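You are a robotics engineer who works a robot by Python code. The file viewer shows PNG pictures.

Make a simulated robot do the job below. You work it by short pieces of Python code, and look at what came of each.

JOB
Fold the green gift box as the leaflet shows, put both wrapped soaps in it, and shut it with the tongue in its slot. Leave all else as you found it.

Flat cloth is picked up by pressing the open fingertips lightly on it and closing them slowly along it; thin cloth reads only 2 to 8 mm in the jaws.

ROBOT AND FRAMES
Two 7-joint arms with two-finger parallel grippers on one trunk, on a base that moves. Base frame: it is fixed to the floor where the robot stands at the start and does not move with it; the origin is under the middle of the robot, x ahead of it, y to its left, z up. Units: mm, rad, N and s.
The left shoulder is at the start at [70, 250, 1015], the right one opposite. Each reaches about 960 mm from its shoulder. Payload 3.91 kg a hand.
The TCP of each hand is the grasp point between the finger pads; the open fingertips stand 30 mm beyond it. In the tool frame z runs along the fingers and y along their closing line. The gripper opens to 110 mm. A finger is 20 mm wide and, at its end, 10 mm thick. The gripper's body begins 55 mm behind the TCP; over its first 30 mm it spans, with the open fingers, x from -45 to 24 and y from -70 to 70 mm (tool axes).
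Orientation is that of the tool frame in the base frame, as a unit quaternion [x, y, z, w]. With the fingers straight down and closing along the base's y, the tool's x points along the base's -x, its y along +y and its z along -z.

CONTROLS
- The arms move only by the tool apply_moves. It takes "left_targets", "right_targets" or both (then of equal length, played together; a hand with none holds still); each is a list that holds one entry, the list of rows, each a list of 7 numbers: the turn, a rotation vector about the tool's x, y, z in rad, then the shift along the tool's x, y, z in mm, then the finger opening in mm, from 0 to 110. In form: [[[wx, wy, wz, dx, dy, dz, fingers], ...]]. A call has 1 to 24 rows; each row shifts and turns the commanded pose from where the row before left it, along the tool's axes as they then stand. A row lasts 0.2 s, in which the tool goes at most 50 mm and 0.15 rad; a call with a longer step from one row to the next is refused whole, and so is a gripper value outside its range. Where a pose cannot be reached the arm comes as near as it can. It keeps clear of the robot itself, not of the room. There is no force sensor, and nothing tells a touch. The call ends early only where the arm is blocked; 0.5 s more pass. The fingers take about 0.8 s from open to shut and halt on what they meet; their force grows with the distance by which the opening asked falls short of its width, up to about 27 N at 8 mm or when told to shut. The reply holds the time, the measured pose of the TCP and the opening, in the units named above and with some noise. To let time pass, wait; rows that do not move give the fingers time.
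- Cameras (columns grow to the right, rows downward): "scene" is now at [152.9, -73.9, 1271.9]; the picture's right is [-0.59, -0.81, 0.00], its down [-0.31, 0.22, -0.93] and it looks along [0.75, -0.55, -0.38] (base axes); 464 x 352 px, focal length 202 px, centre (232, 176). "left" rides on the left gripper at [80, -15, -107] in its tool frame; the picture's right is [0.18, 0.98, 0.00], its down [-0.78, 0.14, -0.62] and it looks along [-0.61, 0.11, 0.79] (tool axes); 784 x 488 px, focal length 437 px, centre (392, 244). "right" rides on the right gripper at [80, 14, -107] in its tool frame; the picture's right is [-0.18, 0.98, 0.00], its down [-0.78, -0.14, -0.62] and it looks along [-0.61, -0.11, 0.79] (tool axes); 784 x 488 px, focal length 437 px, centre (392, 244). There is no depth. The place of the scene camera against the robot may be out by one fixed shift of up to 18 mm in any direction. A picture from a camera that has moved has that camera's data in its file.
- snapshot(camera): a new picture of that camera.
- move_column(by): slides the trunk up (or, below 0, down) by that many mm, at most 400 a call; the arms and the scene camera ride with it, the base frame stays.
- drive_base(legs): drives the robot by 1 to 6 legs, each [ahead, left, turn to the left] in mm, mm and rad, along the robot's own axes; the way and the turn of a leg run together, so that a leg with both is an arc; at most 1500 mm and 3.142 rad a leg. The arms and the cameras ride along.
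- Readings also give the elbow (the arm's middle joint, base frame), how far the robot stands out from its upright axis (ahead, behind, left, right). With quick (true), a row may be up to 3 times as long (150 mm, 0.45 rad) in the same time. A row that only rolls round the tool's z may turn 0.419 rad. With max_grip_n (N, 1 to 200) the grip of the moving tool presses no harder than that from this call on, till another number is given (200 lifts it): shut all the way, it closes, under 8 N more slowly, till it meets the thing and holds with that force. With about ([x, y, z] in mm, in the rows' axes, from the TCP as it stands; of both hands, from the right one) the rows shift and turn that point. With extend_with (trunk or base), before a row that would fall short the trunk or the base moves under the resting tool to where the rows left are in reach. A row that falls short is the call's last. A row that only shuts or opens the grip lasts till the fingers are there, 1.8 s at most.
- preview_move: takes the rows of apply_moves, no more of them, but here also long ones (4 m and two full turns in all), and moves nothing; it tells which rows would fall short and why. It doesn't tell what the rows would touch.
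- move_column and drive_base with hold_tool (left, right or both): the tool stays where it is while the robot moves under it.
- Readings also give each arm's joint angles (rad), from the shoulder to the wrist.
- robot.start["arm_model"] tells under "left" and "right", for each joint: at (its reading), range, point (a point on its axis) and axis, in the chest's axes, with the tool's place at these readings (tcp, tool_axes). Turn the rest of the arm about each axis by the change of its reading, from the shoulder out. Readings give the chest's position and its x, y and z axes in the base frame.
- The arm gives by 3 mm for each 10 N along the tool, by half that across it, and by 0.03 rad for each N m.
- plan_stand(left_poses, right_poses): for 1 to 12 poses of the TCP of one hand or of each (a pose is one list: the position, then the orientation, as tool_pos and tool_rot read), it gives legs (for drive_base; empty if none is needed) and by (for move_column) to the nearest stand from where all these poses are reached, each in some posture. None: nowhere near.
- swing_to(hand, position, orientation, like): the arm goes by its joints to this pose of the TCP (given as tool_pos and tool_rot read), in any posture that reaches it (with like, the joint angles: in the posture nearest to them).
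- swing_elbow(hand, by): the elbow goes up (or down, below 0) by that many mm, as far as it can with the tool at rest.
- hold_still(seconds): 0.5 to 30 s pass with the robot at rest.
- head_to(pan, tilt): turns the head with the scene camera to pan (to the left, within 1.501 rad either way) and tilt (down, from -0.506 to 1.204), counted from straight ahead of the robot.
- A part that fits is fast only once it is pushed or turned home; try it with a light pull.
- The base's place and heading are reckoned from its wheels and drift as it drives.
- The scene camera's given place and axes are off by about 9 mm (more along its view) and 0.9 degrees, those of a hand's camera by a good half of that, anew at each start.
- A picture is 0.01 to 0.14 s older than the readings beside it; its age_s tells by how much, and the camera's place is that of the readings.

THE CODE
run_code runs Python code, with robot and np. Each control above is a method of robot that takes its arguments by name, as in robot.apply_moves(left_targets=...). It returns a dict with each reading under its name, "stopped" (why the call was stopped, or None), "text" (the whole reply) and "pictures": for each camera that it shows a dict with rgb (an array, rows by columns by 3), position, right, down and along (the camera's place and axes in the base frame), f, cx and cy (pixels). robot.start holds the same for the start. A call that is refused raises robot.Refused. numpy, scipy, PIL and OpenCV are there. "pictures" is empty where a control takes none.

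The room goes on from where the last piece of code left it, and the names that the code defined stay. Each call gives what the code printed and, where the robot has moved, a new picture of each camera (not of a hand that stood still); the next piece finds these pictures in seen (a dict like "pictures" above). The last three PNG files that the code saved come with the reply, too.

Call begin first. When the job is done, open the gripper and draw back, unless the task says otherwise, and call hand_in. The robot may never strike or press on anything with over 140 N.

Request:
begin()

```text
The code runs in /workdir/runs/start0.
time: 0.0
left_tool_pos: [677.9, 21.7, 986.9]
left_tool_rot: [-0.001, 1.0, 0.001, -0.001]
left_opening: 109.9
left_joint angles: [1.571, 0.147, -1.084, 1.166, 1.363, -2.014, 0.974]
left_elbow: [465.9, 288.6, 1021.6]
right_tool_pos: [477.2, -430.4, 1077.0]
right_tool_rot: [0.0, 1.0, 0.0, -0.001]
right_opening: 110.1
right_joint angles: [2.18, 1.215, -1.625, 1.808, -1.225, 2.012, -2.477]
right_elbow: [199.0, -616.2, 1105.6]
trunk travel left (down, up): [-450.0, 490.0]
robot x, y, heading: [-0.3, 0.5, -0.0]
stands out: [734.0, 290.0, 375.0, 692.0]
chest position: [3.5, -2.0, 1015.1]
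chest axes: [[1.0, 0.0, -0.004], [0.0, 1.0, 0.0016], [0.004, -0.0016, 1.0]]
head pan, tilt: [-0.634, 0.384]
at 0 s; pictures: scene, right, left
```

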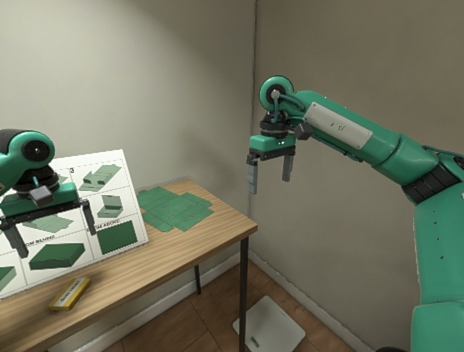

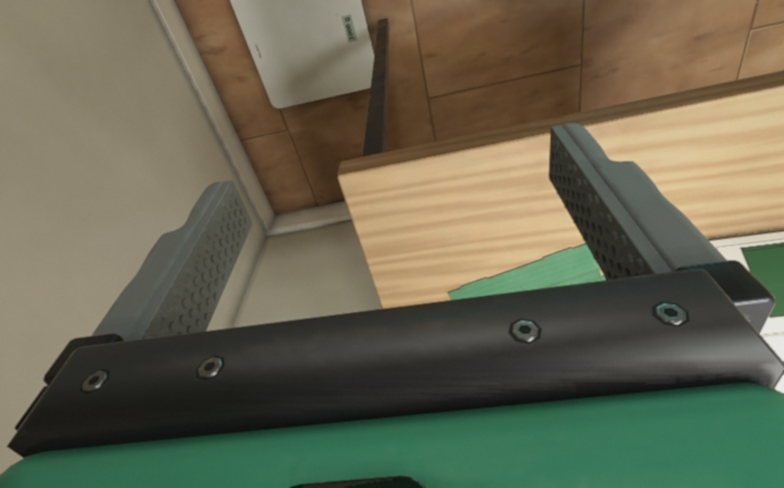

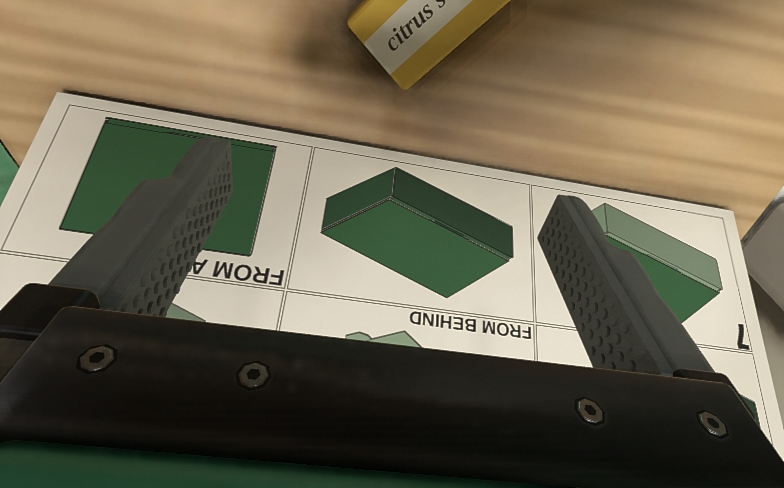

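```python
import json
s=robot.start
for k,v in s.items():
    if k not in('pictures',): print(k, v if k!='text' else '')
for k,p in s['pictures'].items():
    print(k,{a:b for a,b in p.items() if a!='rgb'})
from PIL import Image
import os
print(os.listdir('.'))
```

```text
stopped None
text 
time 0.0
left_tool_pos [677.9, 21.7, 986.9]
left_tool_rot [-0.001, 1.0, 0.001, -0.001]
left_opening 109.9
left_joint angles [1.571, 0.147, -1.084, 1.166, 1.363, -2.014, 0.974]
left_elbow [465.9, 288.6, 1021.6]
right_tool_pos [477.2, -430.4, 1077.0]
right_tool_rot [0.0, 1.0, 0.0, -0.001]
right_opening 110.1
right_joint angles [2.18, 1.215, -1.625, 1.808, -1.225, 2.012, -2.477]
right_elbow [199.0, -616.2, 1105.6]
trunk travel left (down, up) [-450.0, 490.0]
robot x, y, heading [-0.3, 0.5, -0.0]
stands out [734.0, 290.0, 375.0, 692.0]
chest position [3.5, -2.0, 1015.1]
chest axes [[1.0, 0.0, -0.004], [0.0, 1.0, 0.0016], [0.004, -0.0016, 1.0]]
head pan, tilt [-0.634, 0.384]
arm_model {'left': {'at': [1.57097, 0.14626, -1.0842, 1.16675, 1.36363, -2.01359, 0.97302], 'range': [[-1.15192, 2.96706], [-0.40143, 2.56563], [-2.56563, 2.56563], [0.03491, 2.51327], [-2.86234, 2.86234], [-2.00713, 2.00713], [-3.00197, 3.00197]], 'point': [[66.0, 176.0, 0.3], [66.0, 251.6, 0.2], [184.7, 269.1, 0.7], [464.2, 292.5, 11.1], [541.3, 213.7, 58.8], [668.5, 26.0, 167.8], [668.9, 25.9, 112.9]], 'axis': [[0.0, -1.0, 0.0016], [-0.0042, 0.0016, 1.0], [-0.9893, -0.1458, -0.0039], [0.0719, -0.4641, -0.8829], [-0.5056, 0.7461, -0.4333], [-0.8266, -0.5628, -0.0045], [-0.0068, 0.002, 1.0]], 'slides': [False, False, False, False, False, False, False], 'tcp': [669.8, 25.6, -22.1], 'tool_axes': [[-1.0, -0.0001, -0.0068], [-0.0001, 1.0, -0.002], [0.0068, -0.002, -1.0]]}, 'right': {'at': [2.17904, 1.2144, -1.62525, 1.80764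, -1.2247, 2.01306, -2.47592], 'range': [[-1.15192, 2.96706], [-0.40143, 2.56563], [-2.56563, 2.56563], [0.03491, 2.51327], [-2.86234, 2.86234], [-2.00713, 2.00713], [-3.00197, 3.00197]], 'point': [[66.0, -172.8, 0.9], [66.0, -248.4, 1.0], [100.2, -360.8, 25.2], [196.1, -616.1, 91.6], [289.2, -566.5, 149.0], [467.3, -425.8, 257.6], [467.7, -425.9, 202.6]], 'axis': [[0.0, -1.0, 0.0016], [0.5747, -0.0013, -0.8184], [0.2855, -0.9369, 0.202], [-0.5321, 0.0203, 0.8464], [0.7078, 0.5592, 0.4316], [-0.6175, 0.7865, -0.0063], [0.007, -0.0026, -1.0]], 'slides': [False, False, False, False, False, False, False], 'tcp': [468.6, -426.3, 67.6], 'tool_axes': [[-1.0, 0.0, -0.007], [0.0, 1.0, -0.0026], [0.007, -0.0026, -1.0]]}}
scene {'position': array([ 152.9,  -73.9, 1271.9]), 'right': array([-0.5917, -0.8061,  0.001 ]), 'down': array([-0.3057,  0.2232, -0.9256]), 'along': array([ 0.7459, -0.548 , -0.3785]), 'f': 202.3, 'cx': 232.0, 'cy': 176.0, 'age_s': 0.047}
right {'position': array([ 398.9, -415.3, 1184.8]), 'right': array([0.1794, 0.9838, 0.0023]), 'down': array([ 0.7763, -0.1429,  0.614 ]), 'along': array([ 0.6044, -0.1084, -0.7893]), 'f': 436.9, 'cx': 392.0, 'cy': 244.0, 'age_s': 0.022}
left {'position': array([ 599.3,    6.4, 1095.5]), 'right': array([-1.783e-01,  9.840e-01,  3.000e-04]), 'down': array([0.7763, 0.1404, 0.6145]), 'along': array([ 0.6047,  0.1098, -0.789 ]), 'f': 436.9, 'cx': 392.0, 'cy': 244.0, 'age_s': 0.045}
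['now.json', '.link', '.new', '.mark', '.shown', 'printed.txt', 'pics']
at 0 s; pictures: none, as the robot has not moved
```

```python
from scipy.spatial.transform import Rotation as Rot
import cv2, time
def save(p,name,scale=1,rot=False,crop=None):
    im=p['rgb'] if isinstance(p,dict) else p
    if crop is not None: im=im[crop[1]:crop[3],crop[0]:crop[2]]
    if rot: im=im[::-1,::-1]
    im=Image.fromarray(np.ascontiguousarray(im).astype(np.uint8))
    if scale!=1: im=im.resize((int(im.width*scale),int(im.height*scale)),Image.LANCZOS)
    im.save(name)
r=robot.head_to(pan=0.0,tilt=0.6)
print(r['text'])
p0=robot.snapshot(camera='scene')
print(p0.keys())
p0=p0['pictures']['scene']; save(p0,'a.png',2.5)
r=robot.head_to(pan=0.7,tilt=0.6)
p1=robot.snapshot(camera='scene')['pictures']['scene']; save(p1,'b.png',2.5)
r=robot.head_to(pan=-0.5,tilt=0.6)
p2=robot.snapshot(camera='scene')['pictures']['scene']; save(p2,'c.png',2.5)
```

```text
time: 1.4
left_tool_pos: [677.5, 21.9, 986.9]
left_tool_rot: [-0.001, 1.0, 0.001, -0.001]
left_opening: 109.9
left_joint angles: [1.571, 0.147, -1.084, 1.168, 1.365, -2.016, 0.974]
left_elbow: [465.9, 288.6, 1021.6]
right_tool_pos: [476.7, -430.3, 1076.7]
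right_tool_rot: [0.0, 1.0, 0.001, -0.001]
right_opening: 110.1
right_joint angles: [2.178, 1.215, -1.625, 1.808, -1.223, 2.014, -2.475]
right_elbow: [198.4, -617.3, 1103.5]
trunk travel left (down, up): [-450.0, 490.0]
robot x, y, heading: [-0.3, 0.5, -0.0]
stands out: [734.0, 290.0, 375.0, 693.0]
chest position: [3.5, -2.0, 1015.1]
chest axes: [[1.0, 0.0, -0.004], [0.0, 1.0, 0.0016], [0.004, -0.0016, 1.0]]
head pan, tilt: [-0.002, 0.6]
dict_keys(['stopped', 'text', 'taken', 'pictures'])
at 5 s; pictures: scene, a.png, b.png, c.png
```

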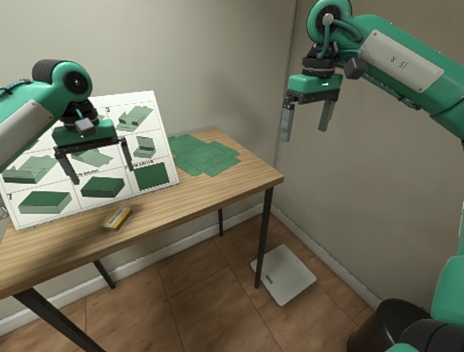

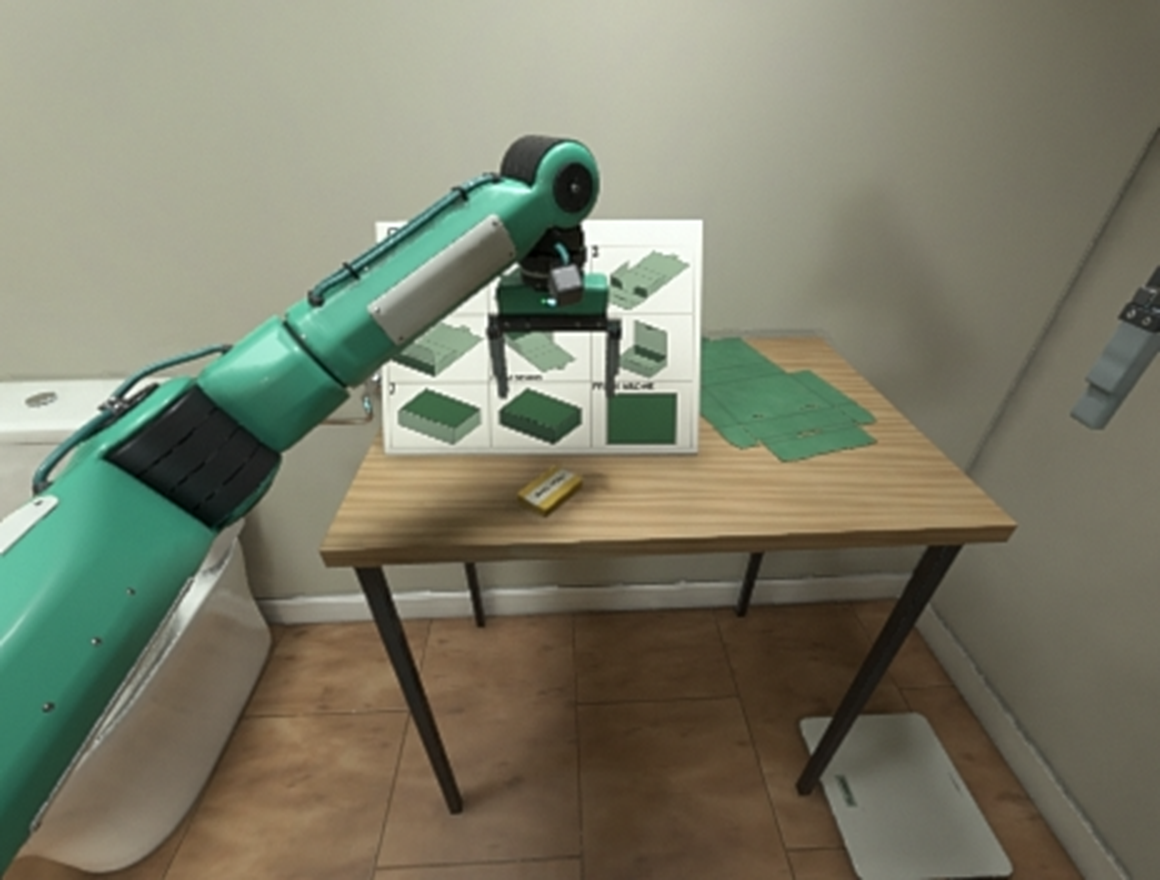

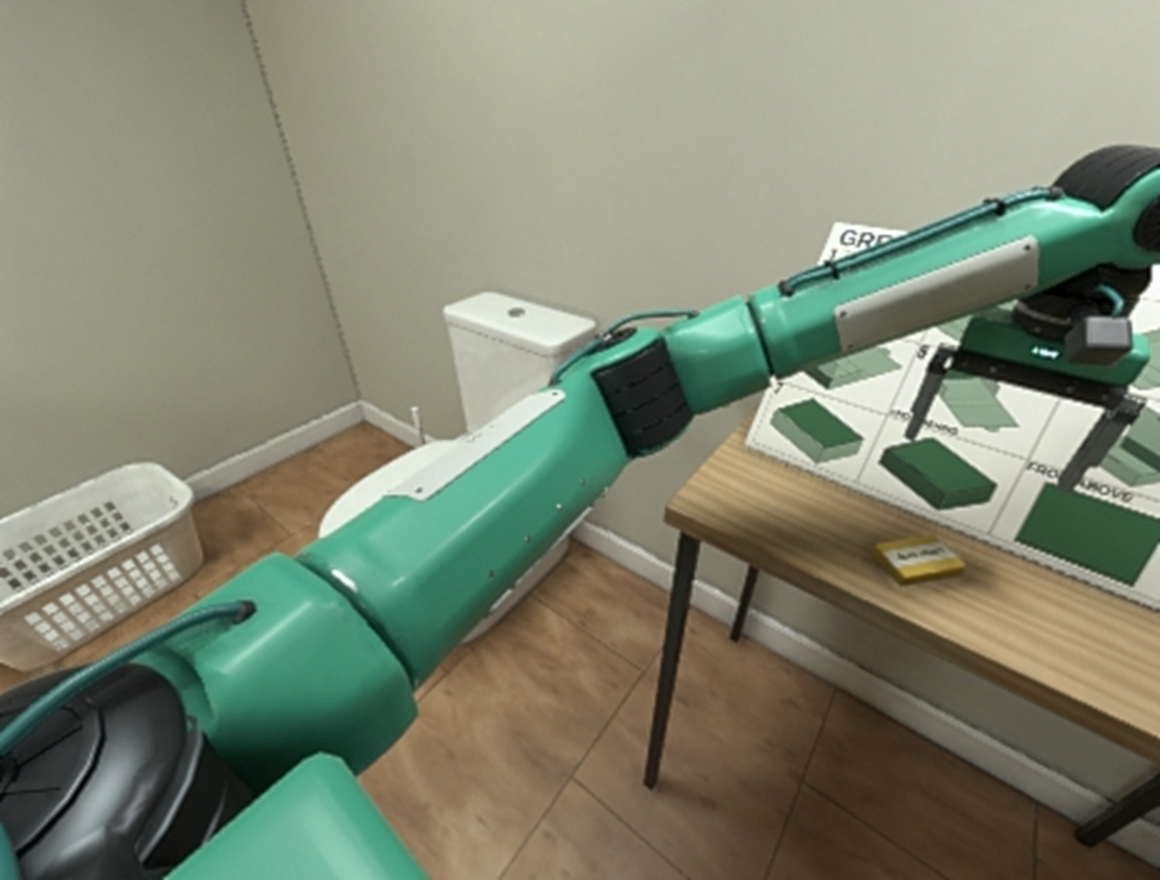

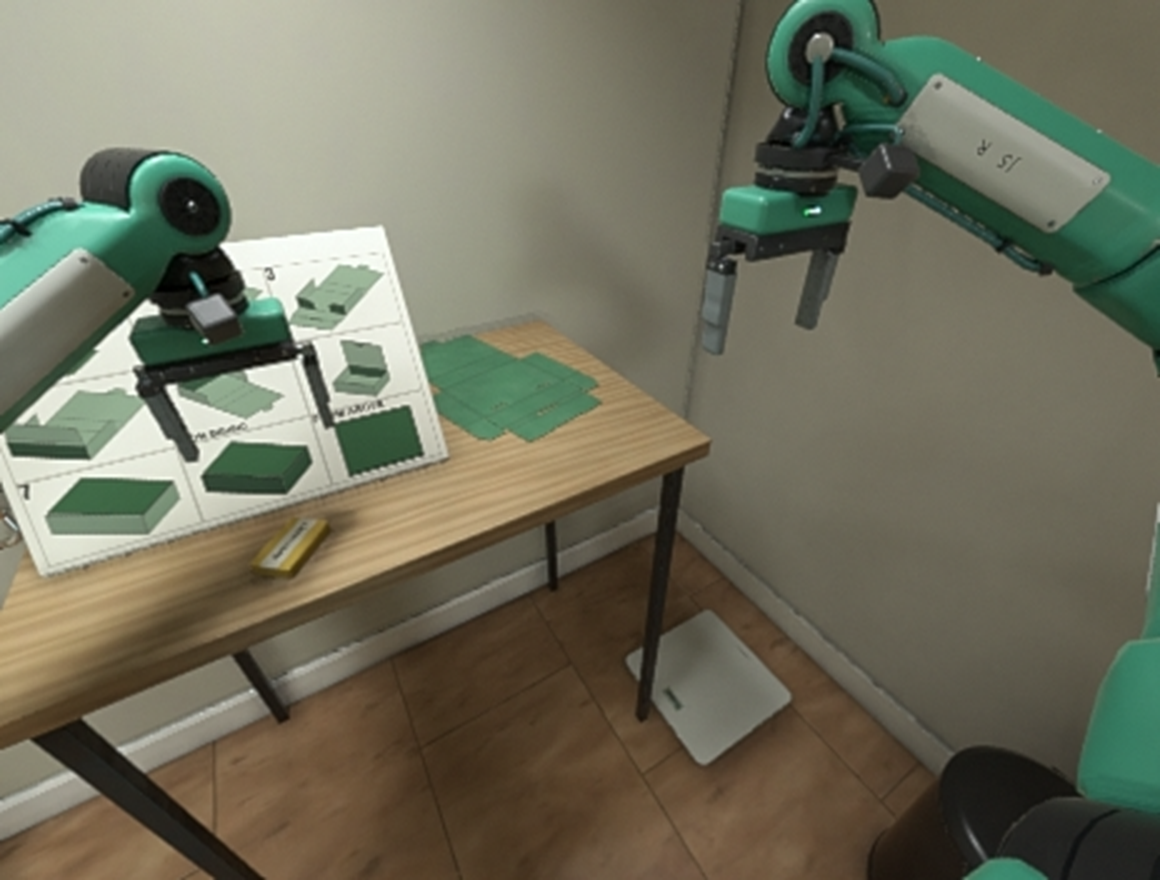

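```python
def ray(p,u,v):
    d=np.array(p['along'])+np.array(p['right'])*(u-p['cx'])/p['f']+np.array(p['down'])*(v-p['cy'])/p['f']
    return np.array(p['position'],float),d/np.linalg.norm(d)
def onz(p,u,v,z):
    o,d=ray(p,u,v); return o+d*(z-o[2])/d[2]
def proj(p,X):
    d=np.array(X,float)-np.array(p['position'])
    z=d@np.array(p['along'])
    return np.stack([p['cx']+p['f']*(d@np.array(p['right']))/z,p['cy']+p['f']*(d@np.array(p['down']))/z],-1)
def tri(obs):
    A=np.zeros((3,3));b=np.zeros(3)
    for p,u,v in obs:
        o,d=ray(p,u,v);M=np.eye(3)-np.outer(d,d);A+=M;b+=M@o
    X=np.linalg.solve(A,b)
    return X,[np.round(proj(p,X)-[u,v],1) for p,u,v in obs]
np.set_printoptions(precision=3,suppress=True)
S=robot.start['pictures']
print(tri([(S['right'],339,175),(p0,1016/2.5,526/2.5),(p2,710/2.5,440/2.5)]))
print(tri([(S['left'],57,93),(p0,697/2.5,454/2.5),(p2,447/2.5,459/2.5)]))
print(tri([(S['left'],735,212),(p0,384/2.5,453/2.5),(p2,43/2.5,575/2.5)]))
print(p0['position'],p2['position'])
```

```text
(array([ 578.443, -493.401,  843.962]), [array([1.6, 2.5]), array([1.4, 0.5]), array([-0.3,  0.3])])
(array([ 714.29 , -160.64 ,  846.544]), [array([ 8.7, -2.8]), array([0.7, 0.1]), array([ 0.1, -1.1])])
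(array([718.798, 260.585, 845.953]), [array([-6.6, -4.6]), array([0.3, 0.1]), array([-2.9, -0.7])])
[ 168.8   -2.1 1246.4] [ 154.9  -56.5 1246.4]
at 5 s; pictures: none, as the robot has not moved
```

```python
from scipy.spatial.transform import Slerp
print(tri([(p0,702/2.5,220/2.5),(p2,383/2.5,227/2.5),(S['scene'],122,149)]))
for uv in [(780,461),(877,441),(875,422),(808,371),(742,337),(735,447),(828,331),(321,551)]:
    print(uv,onz(p0,uv[0]/2.5,uv[1]/2.5,845))
ST={}
def upd(r):
    global LAST
    LAST=r
    for h in('left','right'):
        if h+'_tool_pos' in r:
            ST[h]=dict(p=np.array(r[h+'_tool_pos'],float),R=Rot.from_quat(r[h+'_tool_rot']),g=r[h+'_opening'])
    return r
upd(r)
CAM={'left':dict(p=np.array([80,-15,-107.])),'right':dict(p=np.array([80,14,-107.]))}
for h in('left','right'):
    R0=Rot.from_quat(robot.start[h+'_tool_rot']);P=S[h]
    CAM[h]['R']=R0.inv().as_matrix()@np.array([P['right'],P['down'],P['along']]).T
    print(h,R0.inv().apply(P['position']-np.array(robot.start[h+'_tool_pos'])),CAM[h]['R'].T)
print(robot.preview_move(left_targets=[[[0,0,0,100,0,-100,110]]]))
```

```text
(array([ 897.014, -167.152, 1101.013]), [array([-0. ,  0.7]), array([-0.1, -0.6]), array([-0.2, -0.2])])
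(780, 461) [ 700.984 -265.416  845.   ]
(877, 441) [ 746.716 -415.304  845.   ]
(875, 422) [ 795.721 -436.102  845.   ]
(808, 371) [ 960.546 -398.882  845.   ]
(742, 337) [1108.653 -323.298  845.   ]
(735, 447) [ 732.98  -214.263  845.   ]
(828, 331) [1138.174 -505.552  845.   ]
(321, 551) [544.052 273.037 845.   ]
left [  78.847  -14.925 -108.473] [[ 0.176  0.984  0.002]
 [-0.775  0.14  -0.616]
 [-0.606  0.107  0.788]]
right [  78.515   15.1   -107.643] [[-0.179  0.984 -0.003]
 [-0.775 -0.143 -0.616]
 [-0.606 -0.108  0.788]]
{'stopped': None, 'text': 'every row is in reach', 'every row is in reach': '', 'pictures': {}}
at 5 s; pictures: scene
```

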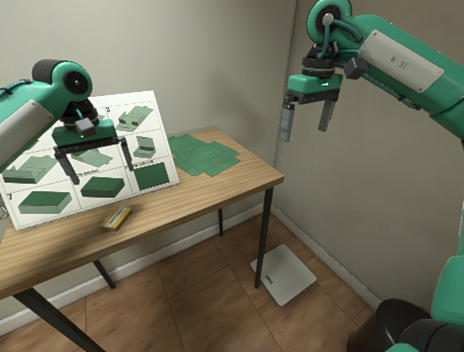

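```python
CMD={h:dict(p=ST[h]['p'].copy(),R=ST[h]['R'],g=110.) for h in ST}
def Rz_x(z,x):
    z=np.array(z,float);z/=np.linalg.norm(z);x=np.array(x,float);x=x-z*(x@z);x/=np.linalg.norm(x)
    return Rot.from_matrix(np.array([x,np.cross(z,x),z]).T)
DOWN=Rz_x([0,0,-1],[-1,0,0])
def ori(yaw=0,pitch=0,roll=0):
    # pitch>0: fingers lean toward heading (yaw, deg); roll about tool z
    return Rot.from_euler('z',yaw,degrees=True)*Rot.from_euler('y',-pitch,degrees=True)*DOWN*Rot.from_euler('z',roll,degrees=True)
def interp(a,b,step=40,astep=0.13,n=None):
    dp=b['p']-a['p'];w=(a['R'].inv()*b['R']).as_rotvec()
    if n is None: n=max(1,int(np.ceil(max(np.linalg.norm(dp)/step,np.linalg.norm(w)/astep)-1e-9)))
    return [dict(p=a['p']+dp*(i/n),R=a['R']*Rot.from_rotvec(w*i/n),g=b['g']) for i in range(1,n+1)]
def torows(a,seq):
    rows=[]
    for b in seq:
        w=(a['R'].inv()*b['R']).as_rotvec();d=a['R'].inv().apply(b['p']-a['p'])
        rows.append([float(x) for x in list(w)+list(d)+[b['g']]]);a=b
    return rows
def show(h):
    m=ST[h];c=CMD[h]
    print(h,'p',np.round(m['p'],1),'err',np.round(m['p']-c['p'],1),'rerr',np.round((m['R']*c['R'].inv()).as_rotvec(),3),'g',m['g'],'q',LAST.get(h+'_joint angles'))
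def sync(h):
    CMD[h]['p']=ST[h]['p'].copy();CMD[h]['R']=ST[h]['R']
def play(seqs,verbose=True,**kw):
    n=max(len(s) for s in seqs.values())
    for h in seqs: seqs[h]=list(seqs[h])+[seqs[h][-1]]*(n-len(seqs[h]))
    ok=True
    for i in range(0,n,24):
        args={h+'_targets':[torows(CMD[h],seqs[h][i:i+24])] for h in seqs}
        r=upd(robot.apply_moves(**args,**kw))
        for h in seqs: CMD[h]=dict(seqs[h][i:i+24][-1])
        if r['stopped']:
            print('STOPPED',r['stopped']);print(r['text'])
            for h in seqs: show(h); sync(h)
            ok=False;break
    if verbose and ok:
        for h in seqs: show(h)
    return ok
def pose(h,p=None,R=None,g=None,d=None,base=None):
    c=base or CMD[h]
    q=dict(p=np.array(c['p'] if p is None else p,float),R=c['R'] if R is None else R,g=c['g'] if g is None else g)
    if d is not None: q['p']=q['p']+np.array(d,float)
    return q
def go(h,p=None,R=None,g=None,d=None,step=40,astep=0.13,**kw):
    return play({h:interp(CMD[h],pose(h,p,R,g,d),step,astep)},**kw)
def pv(h,*poses):
    r=robot.preview_move(**{h+'_targets':[torows(CMD[h],poses)]});print(r['text'])
def snap(c): return robot.snapshot(camera=c)['pictures'][c]
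Rl=ori(0,35)
tp=np.array([520,50,1175.])-Rl.apply(CAM['left']['p'])
print(tp)
pv('left',pose('left',tp,Rl))
go('left',tp,Rl)
print(LAST.keys(),LAST['pictures'].keys())
```

```text
[ 646.905   65.    1133.237]
every row is in reach
left p [ 645.1   66.  1132.8] err [-1.8  1.  -0.4] rerr [-0.005 -0.    -0.006] g 109.9 q [1.901, 0.408, -1.285, 1.595, 1.314, -1.735, 1.124]
dict_keys(['stopped', 'text', 'time', 'left_tool_pos', 'left_tool_rot', 'left_opening', 'left_joint angles', 'left_elbow', 'right_tool_pos', 'right_tool_rot', 'right_opening', 'right_joint angles', 'right_elbow', "left joints allow a turn about the tool's z of", 'trunk travel left (down, up)', 'robot x, y, heading', 'stands out', 'chest position', 'chest axes', 'head pan, tilt', 'pictures']) dict_keys([])
at 7 s; pictures: scene, left
```

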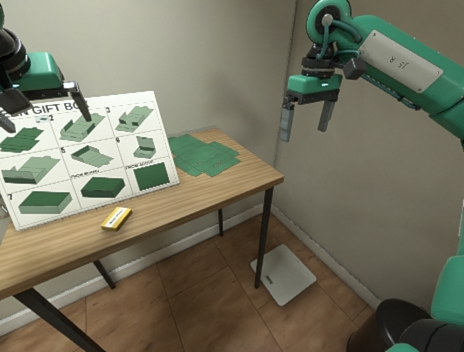

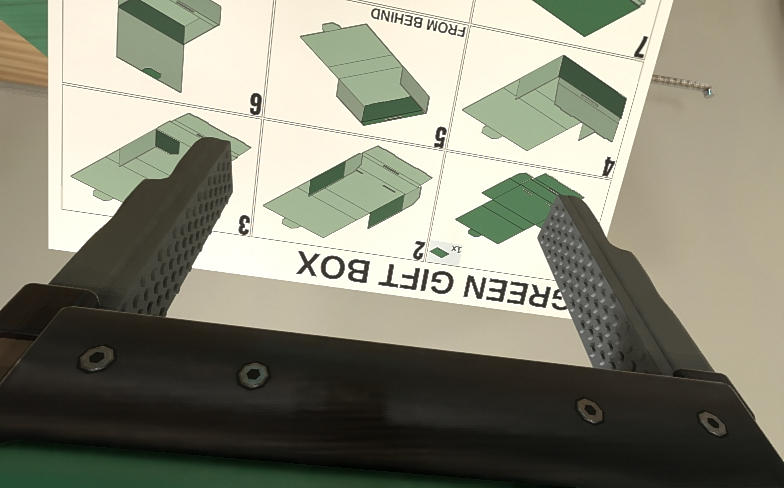

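```python
L0=np.array([718.8,260.6,846]);Lx=np.array([-4.5,-421.2,0]);Lx/=np.linalg.norm(Lx)
Ly=np.array([182.7,-2,254.5]);Ly-=Lx*(Ly@Lx);Ly/=np.linalg.norm(Ly);Ln=np.cross(Lx,Ly);print(Ln)
def rect(p,O,ex,ey,w,h,s):
    # O top-left; ex right, ey down; s px/mm
    U,V=np.meshgrid(np.arange(int(w*s))/s,np.arange(int(h*s))/s)
    X=np.array(O)+U[...,None]*np.array(ex)+V[...,None]*np.array(ey)
    uv=proj(p,X).astype(np.float32)
    return cv2.remap(np.ascontiguousarray(p['rgb']),uv[...,0],uv[...,1],cv2.INTER_CUBIC)
def lookpose(h,R,X,dist,uv=(392,140)):
    d=CAM[h]['R']@np.array([(uv[0]-392)/437,(uv[1]-244)/437,1]);d/=np.linalg.norm(d)
    return np.array(X)-R.apply(d)*dist-R.apply(CAM[h]['p'])
LP={}
def panel(i,j):
    X=L0+Lx*(73+137*j)+Ly*(232-90*i)
    tp=lookpose('left',Rl,X,215)
    tip=tp+Rl.apply([0,0,30]);print('tip clearance',(tip-L0)@Ln,tip)
    go('left',tp,Rl)
    p=snap('left');LP[i,j]=p
    Image.fromarray(rect(p,X-Lx*85+Ly*60,Lx,-Ly,170,120,6)).save(f'p{i}{j}.png')
for j in range(3): panel(0,j)
```

```text
[-0.812  0.009  0.583]
tip clearance 57.87880075040916 [ 813.032  185.751 1077.607]
left p [ 793.7  188.9 1102.8] err [-2.1  3.1  0.6] rerr [-0.005  0.002 -0.01 ] g 109.9 q [1.813, 0.463, -1.307, 1.189, 1.237, -1.524, 0.684]
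tip clearance 57.87880075040915 [ 811.568   48.759 1077.607]
left p [ 791.7   50.3 1103.9] err [-2.7  1.5  1.7] rerr [-0.003 -0.    -0.005] g 109.9 q [1.847, 0.206, -1.347, 1.059, 1.213, -1.531, 0.822]
tip clearance 57.87880075040915 [ 810.105  -88.234 1077.607]
left p [ 790.2  -86.2 1103.8] err [-2.7  2.   1.6] rerr [-0.003 -0.    -0.005] g 109.9 q [1.881, -0.133, -1.36, 0.716, 1.19, -1.499, 0.829]
at 11 s; pictures: scene, left, p00.png, p01.png, p02.png
```

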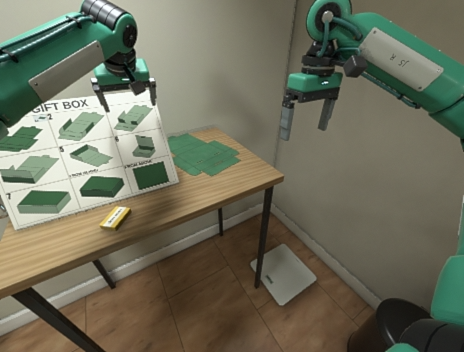

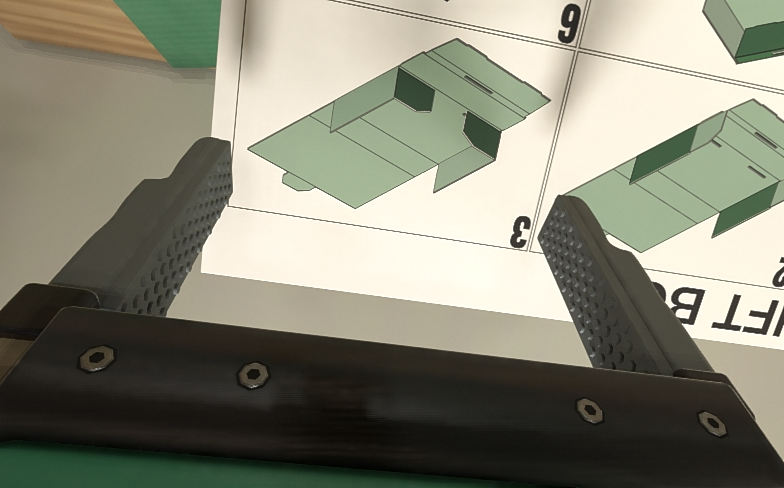

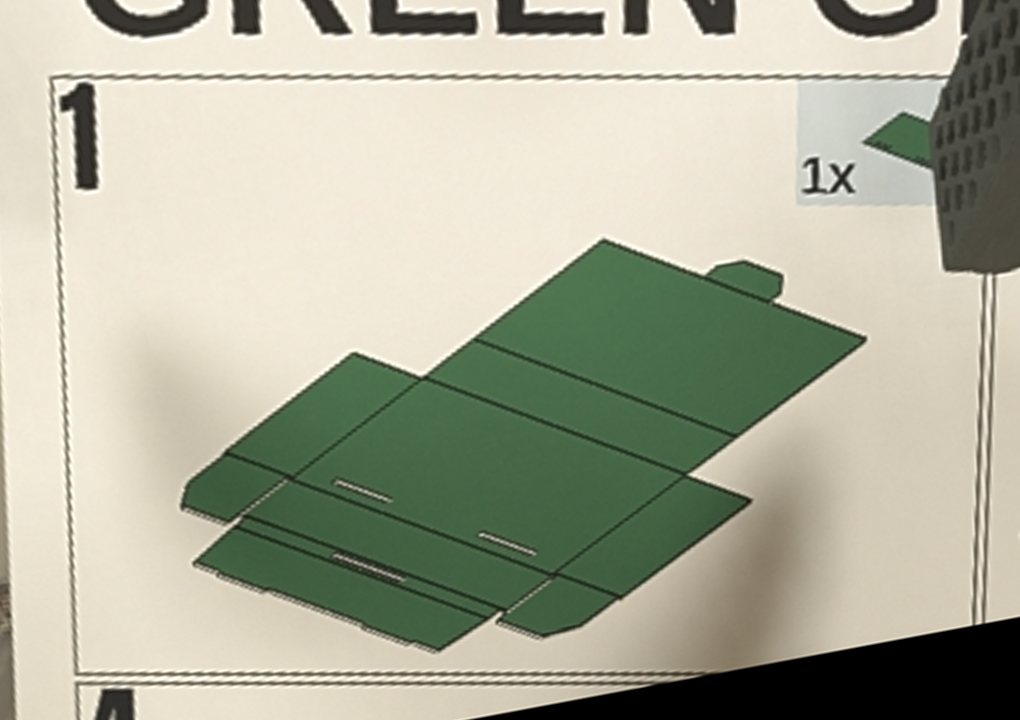

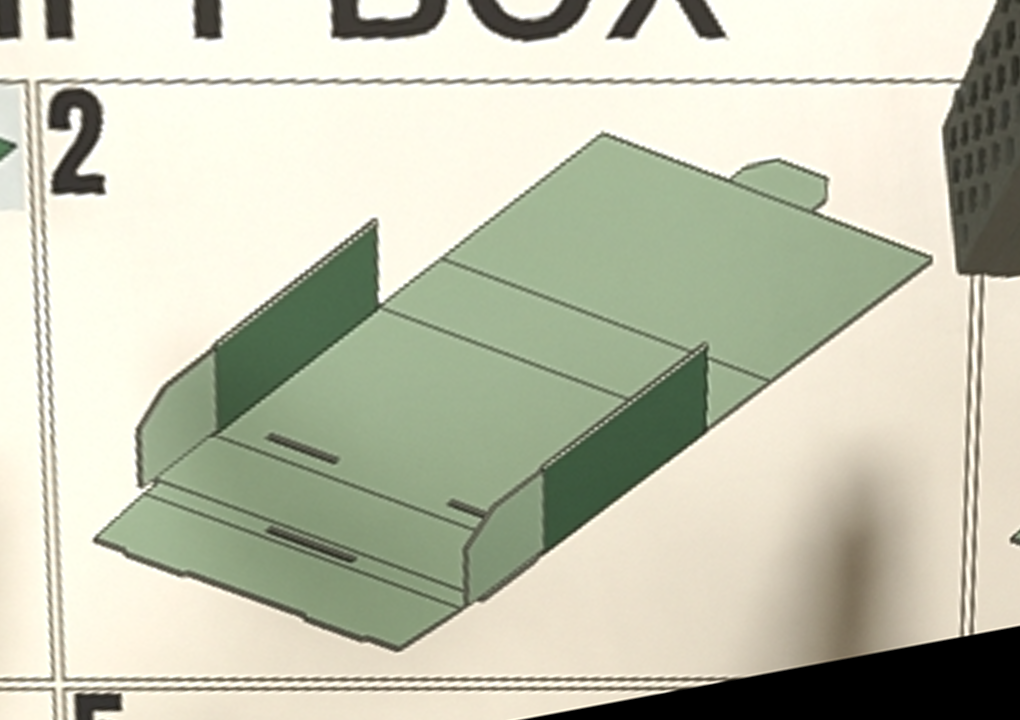

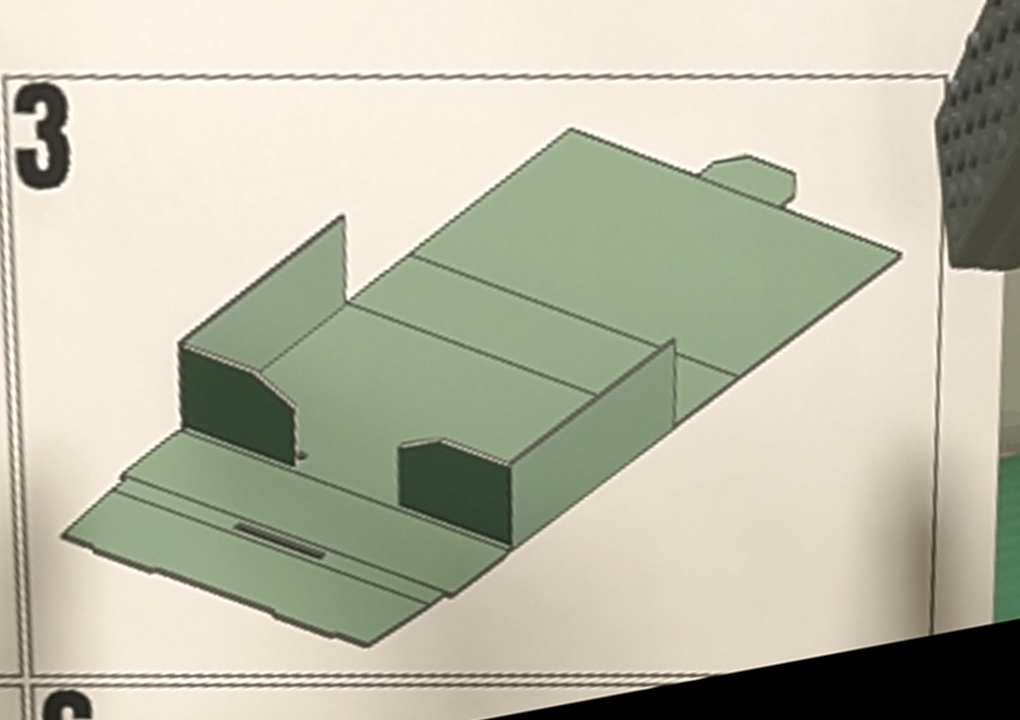

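```python
for j in (2,1,0): panel(1,j)
```

```text
tip clearance 57.878800750408956 [ 757.62   -87.673 1004.497]
left p [ 738.3  -84.3 1029.5] err [-2.1  3.4  0.4] rerr [-0.006 -0.003 -0.008] g 109.9 q [1.782, 0.023, -1.41, 1.145, 1.145, -1.527, 1.094]
tip clearance 57.87880075040896 [ 759.084   49.319 1004.497]
left p [ 740.4   51.  1029.5] err [-1.5  1.7  0.4] rerr [-0.001 -0.    -0.004] g 109.9 q [1.763, 0.335, -1.396, 1.4, 1.178, -1.522, 1.035]
tip clearance 57.87880075040896 [ 760.547  186.311 1004.497]
left p [ 742.2  189.  1031.4] err [-1.1  2.7  2.3] rerr [-0.003 -0.    -0.005] g 109.9 q [1.726, 0.609, -1.347, 1.515, 1.206, -1.494, 0.873]
at 15 s; pictures: scene, left, p12.png, p11.png, p10.png
```

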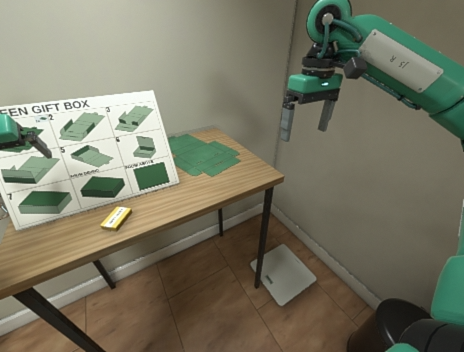

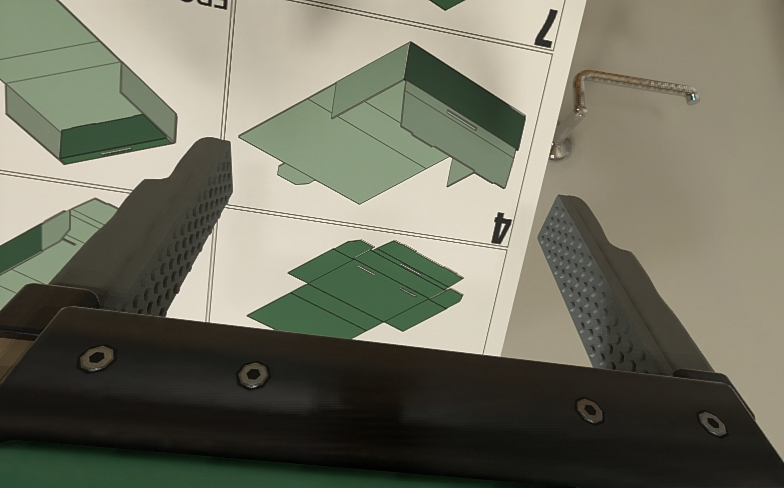

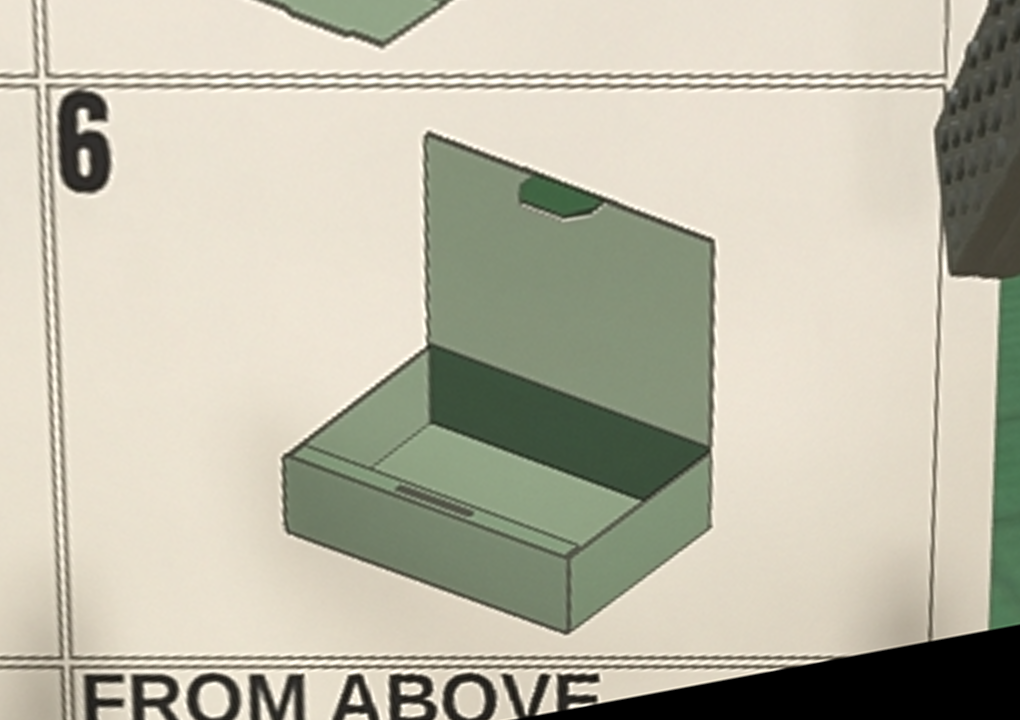

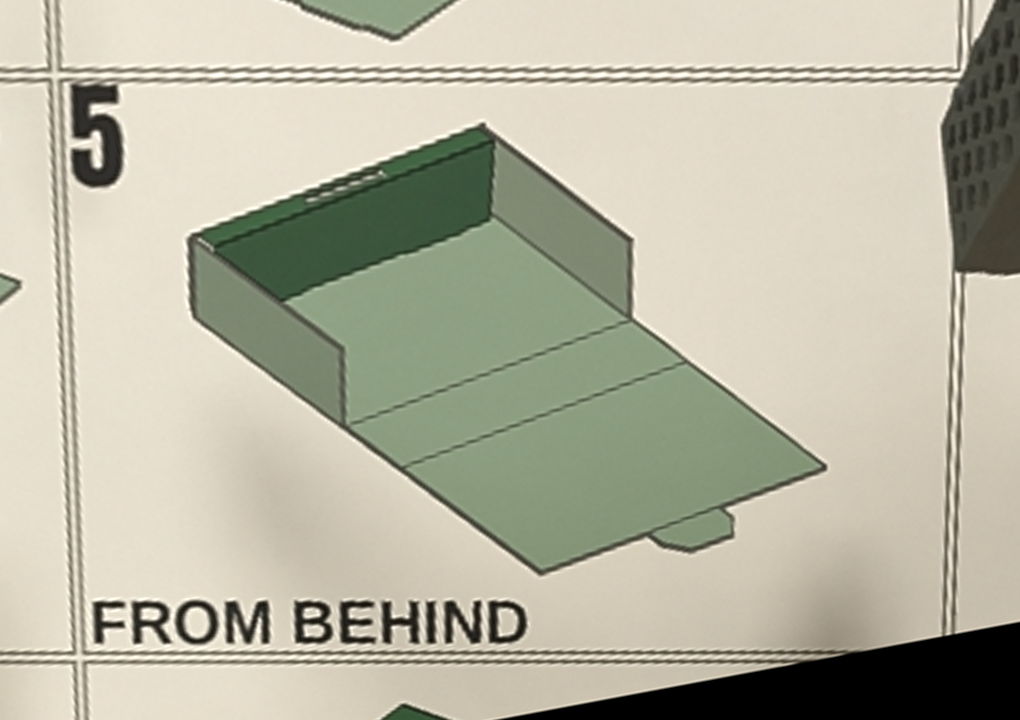

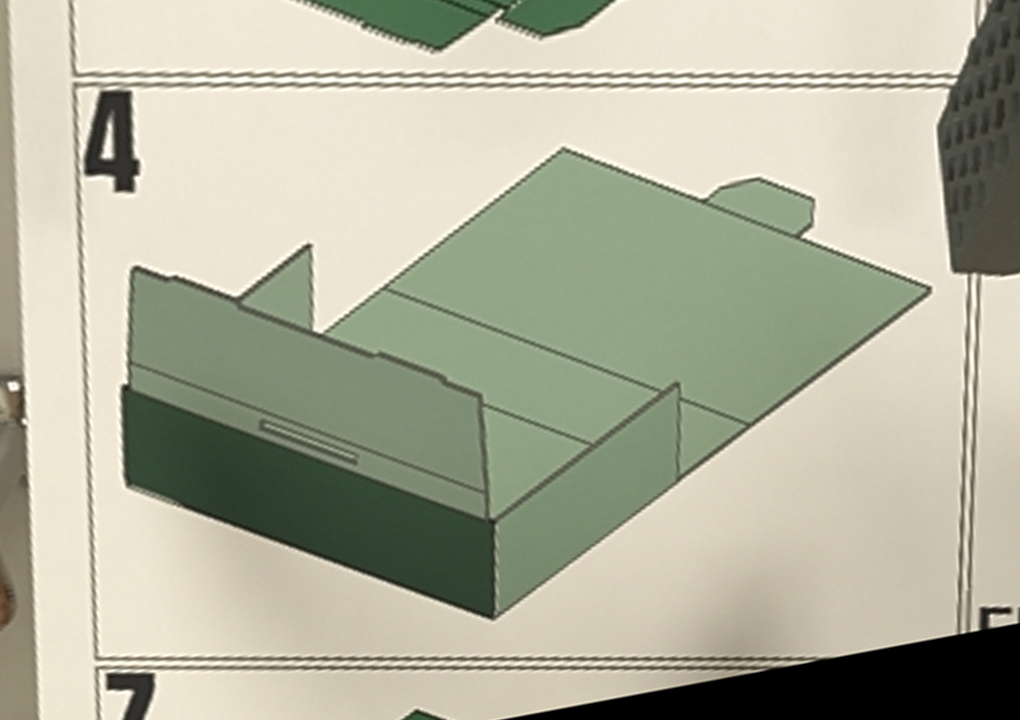

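```python
for j in (0,1,2): panel(2,j)
```

```text
tip clearance 57.87880075040907 [708.063 186.872 931.387]
left p [688.3 188.3 958.4] err [-2.6  1.4  2.4] rerr [ 0.001 -0.    -0.002] g 109.9 q [1.637, 0.717, -1.391, 1.768, 1.134, -1.463, 1.035]
tip clearance 57.87880075040906 [706.6    49.88  931.387]
left p [687.7  52.1 958.9] err [-1.7  2.2  2.9] rerr [ 0.001  0.002 -0.002] g 109.9 q [1.679, 0.417, -1.438, 1.655, 1.105, -1.525, 1.215]
tip clearance 57.878800750409056 [705.136 -87.112 931.387]
left p [686.2 -85.5 957.7] err [-1.7  1.6  1.7] rerr [ 0.001  0.002 -0.002] g 109.9 q [1.696, 0.094, -1.454, 1.408, 1.082, -1.552, 1.288]
at 18 s; pictures: scene, left, p20.png, p21.png, p22.png
```

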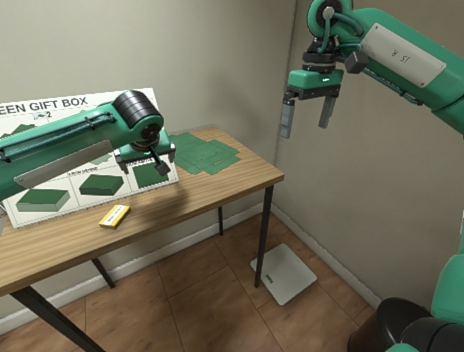

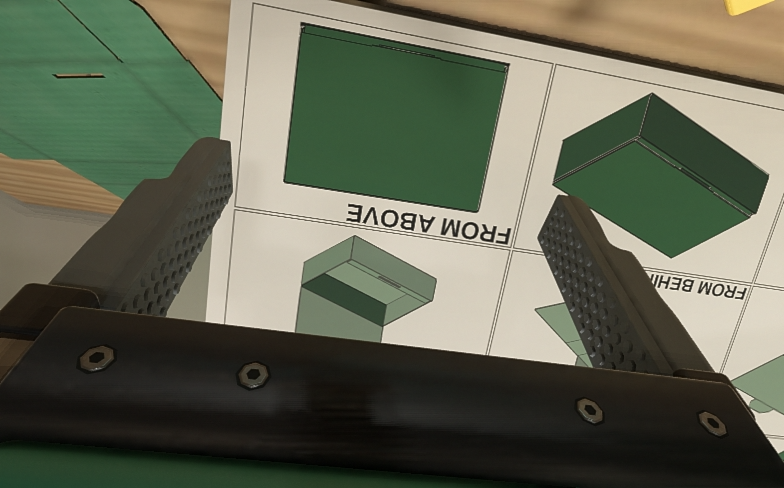

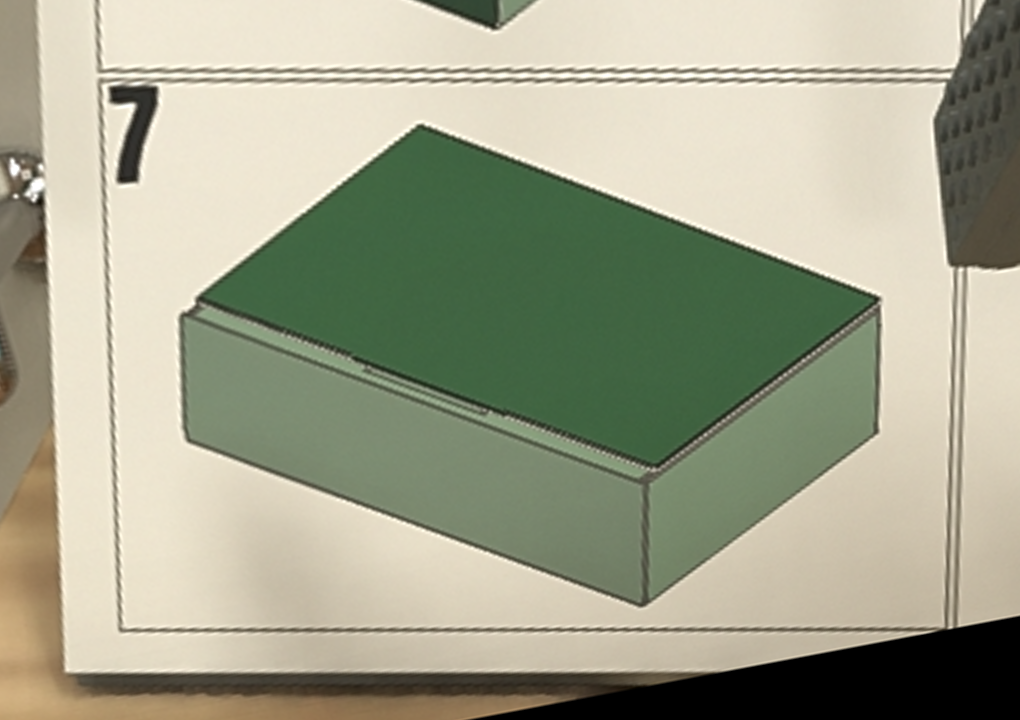

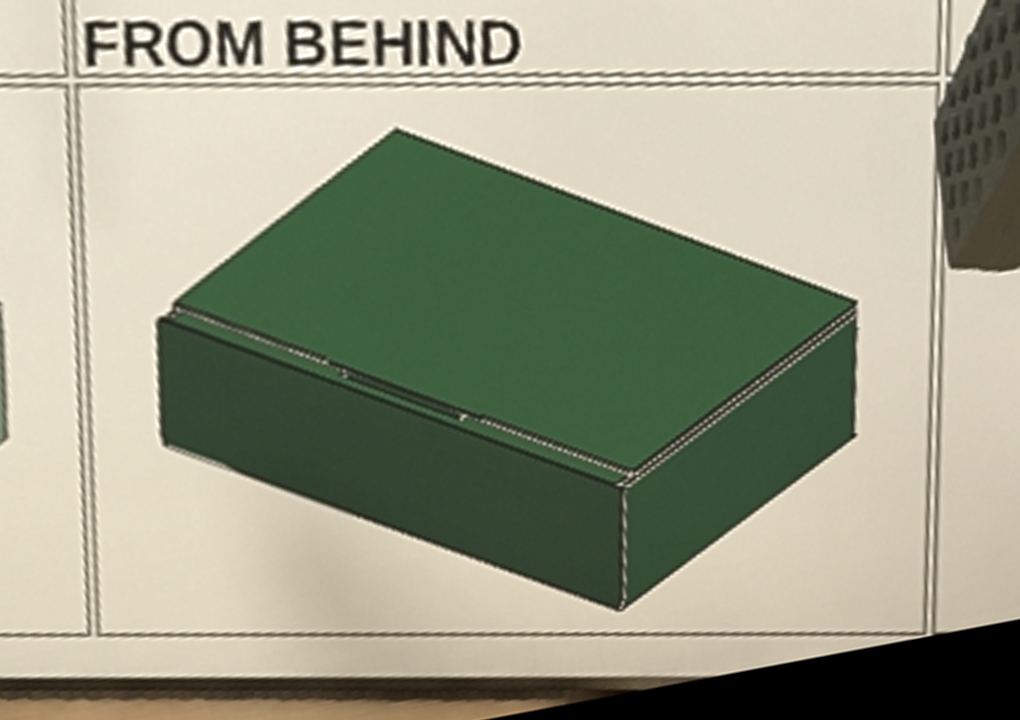

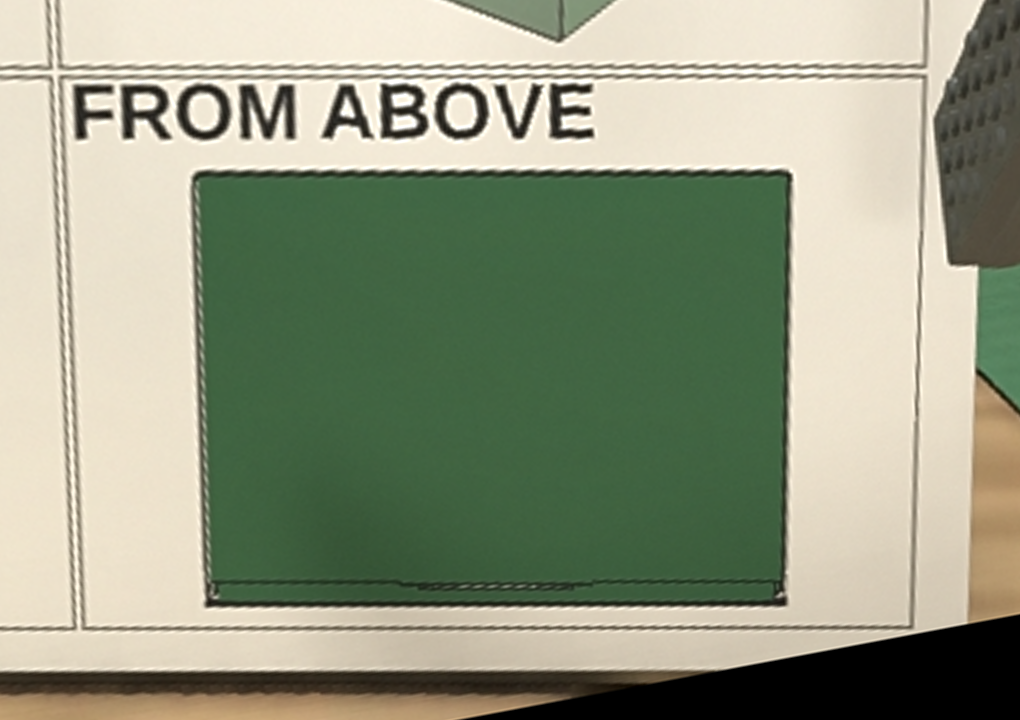

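```python
go('left',[560,150,1100],ori(0,20))
for nm,p,uv in [('corner',p0,(915,600)),('rwall',p0,(1125,879)),('rwall',p2,(680,535)),('rwall',p2,(930,790)),('backwall',p0,(270,624)),('legFL',p0,(455,812)),('legFR',p0,(805,795)),('legBR',p0,(742,615)),('scale',p0,(800,722)),('scale',p2,(702,764)),('scale',p2,(792,697)),('scale',p2,(626,661)),('bin',p2,(870,870))]:
    print(nm,onz(p,uv[0]/2.5,uv[1]/2.5,0))
robot.head_to(pan=-1.3,tilt=0.9); p3=snap('scene'); save(p3,'a.png',2.5)
robot.head_to(pan=-0.6,tilt=1.2); p4=snap('scene'); save(p4,'b.png',2.5)
upd(robot.head_to(pan=-0.2,tilt=0.6)); p5=snap('scene'); save(p5,'c.png',2.5)
print(LAST['text'])
```

```text
left p [ 560.6  150.7 1100.4] err [0.6 0.7 0.4] rerr [-0.002  0.001 -0.002] g 109.9 q [1.991, 0.658, -1.384, 1.813, 1.682, -1.777, 1.171]
corner [1134.696 -996.659    0.   ]
rwall [  488.112 -1046.478     0.   ]
rwall [1076.014 -947.86     0.   ]
rwall [ 205.011 -948.325    0.   ]
backwall [1056.673  880.708    0.   ]
legFL [599.868 262.025   0.   ]
legFR [ 629.783 -484.354    0.   ]
legBR [1083.625 -469.063    0.   ]
scale [ 782.532 -528.461    0.   ]
scale [ 481.792 -548.061    0.   ]
scale [ 493.821 -845.421    0.   ]
scale [ 774.043 -533.92    -0.   ]
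bin [ 178.1   -712.011    0.   ]
time: 25.0
left_tool_pos: [560.2, 151.0, 1100.5]
left_tool_rot: [0.001, 0.985, -0.001, 0.173]
left_opening: 109.9
left_joint angles: [1.991, 0.658, -1.382, 1.813, 1.682, -1.777, 1.171]
left_elbow: [368.1, 477.6, 1153.1]
right_tool_pos: [477.1, -429.3, 1077.2]
right_tool_rot: [0.0, 1.0, 0.001, -0.001]
right_opening: 110.1
right_joint angles: [2.22, 1.213, -1.677, 1.803, -1.215, 1.998, -2.485]
right_elbow: [196.4, -617.4, 1110.3]
trunk travel left (down, up): [-450.0, 490.0]
robot x, y, heading: [-0.3, 0.5, -0.0]
stands out: [581.0, 290.0, 553.0, 692.0]
chest position: [3.4, -2.0, 1013.4]
chest axes: [[1.0, 0.0, -0.0034], [0.0, 1.0, 0.0009], [0.0034, -0.0009, 1.0]]
head pan, tilt: [-0.201, 0.6]
at 25 s; pictures: scene, left, a.png, b.png, c.png
```

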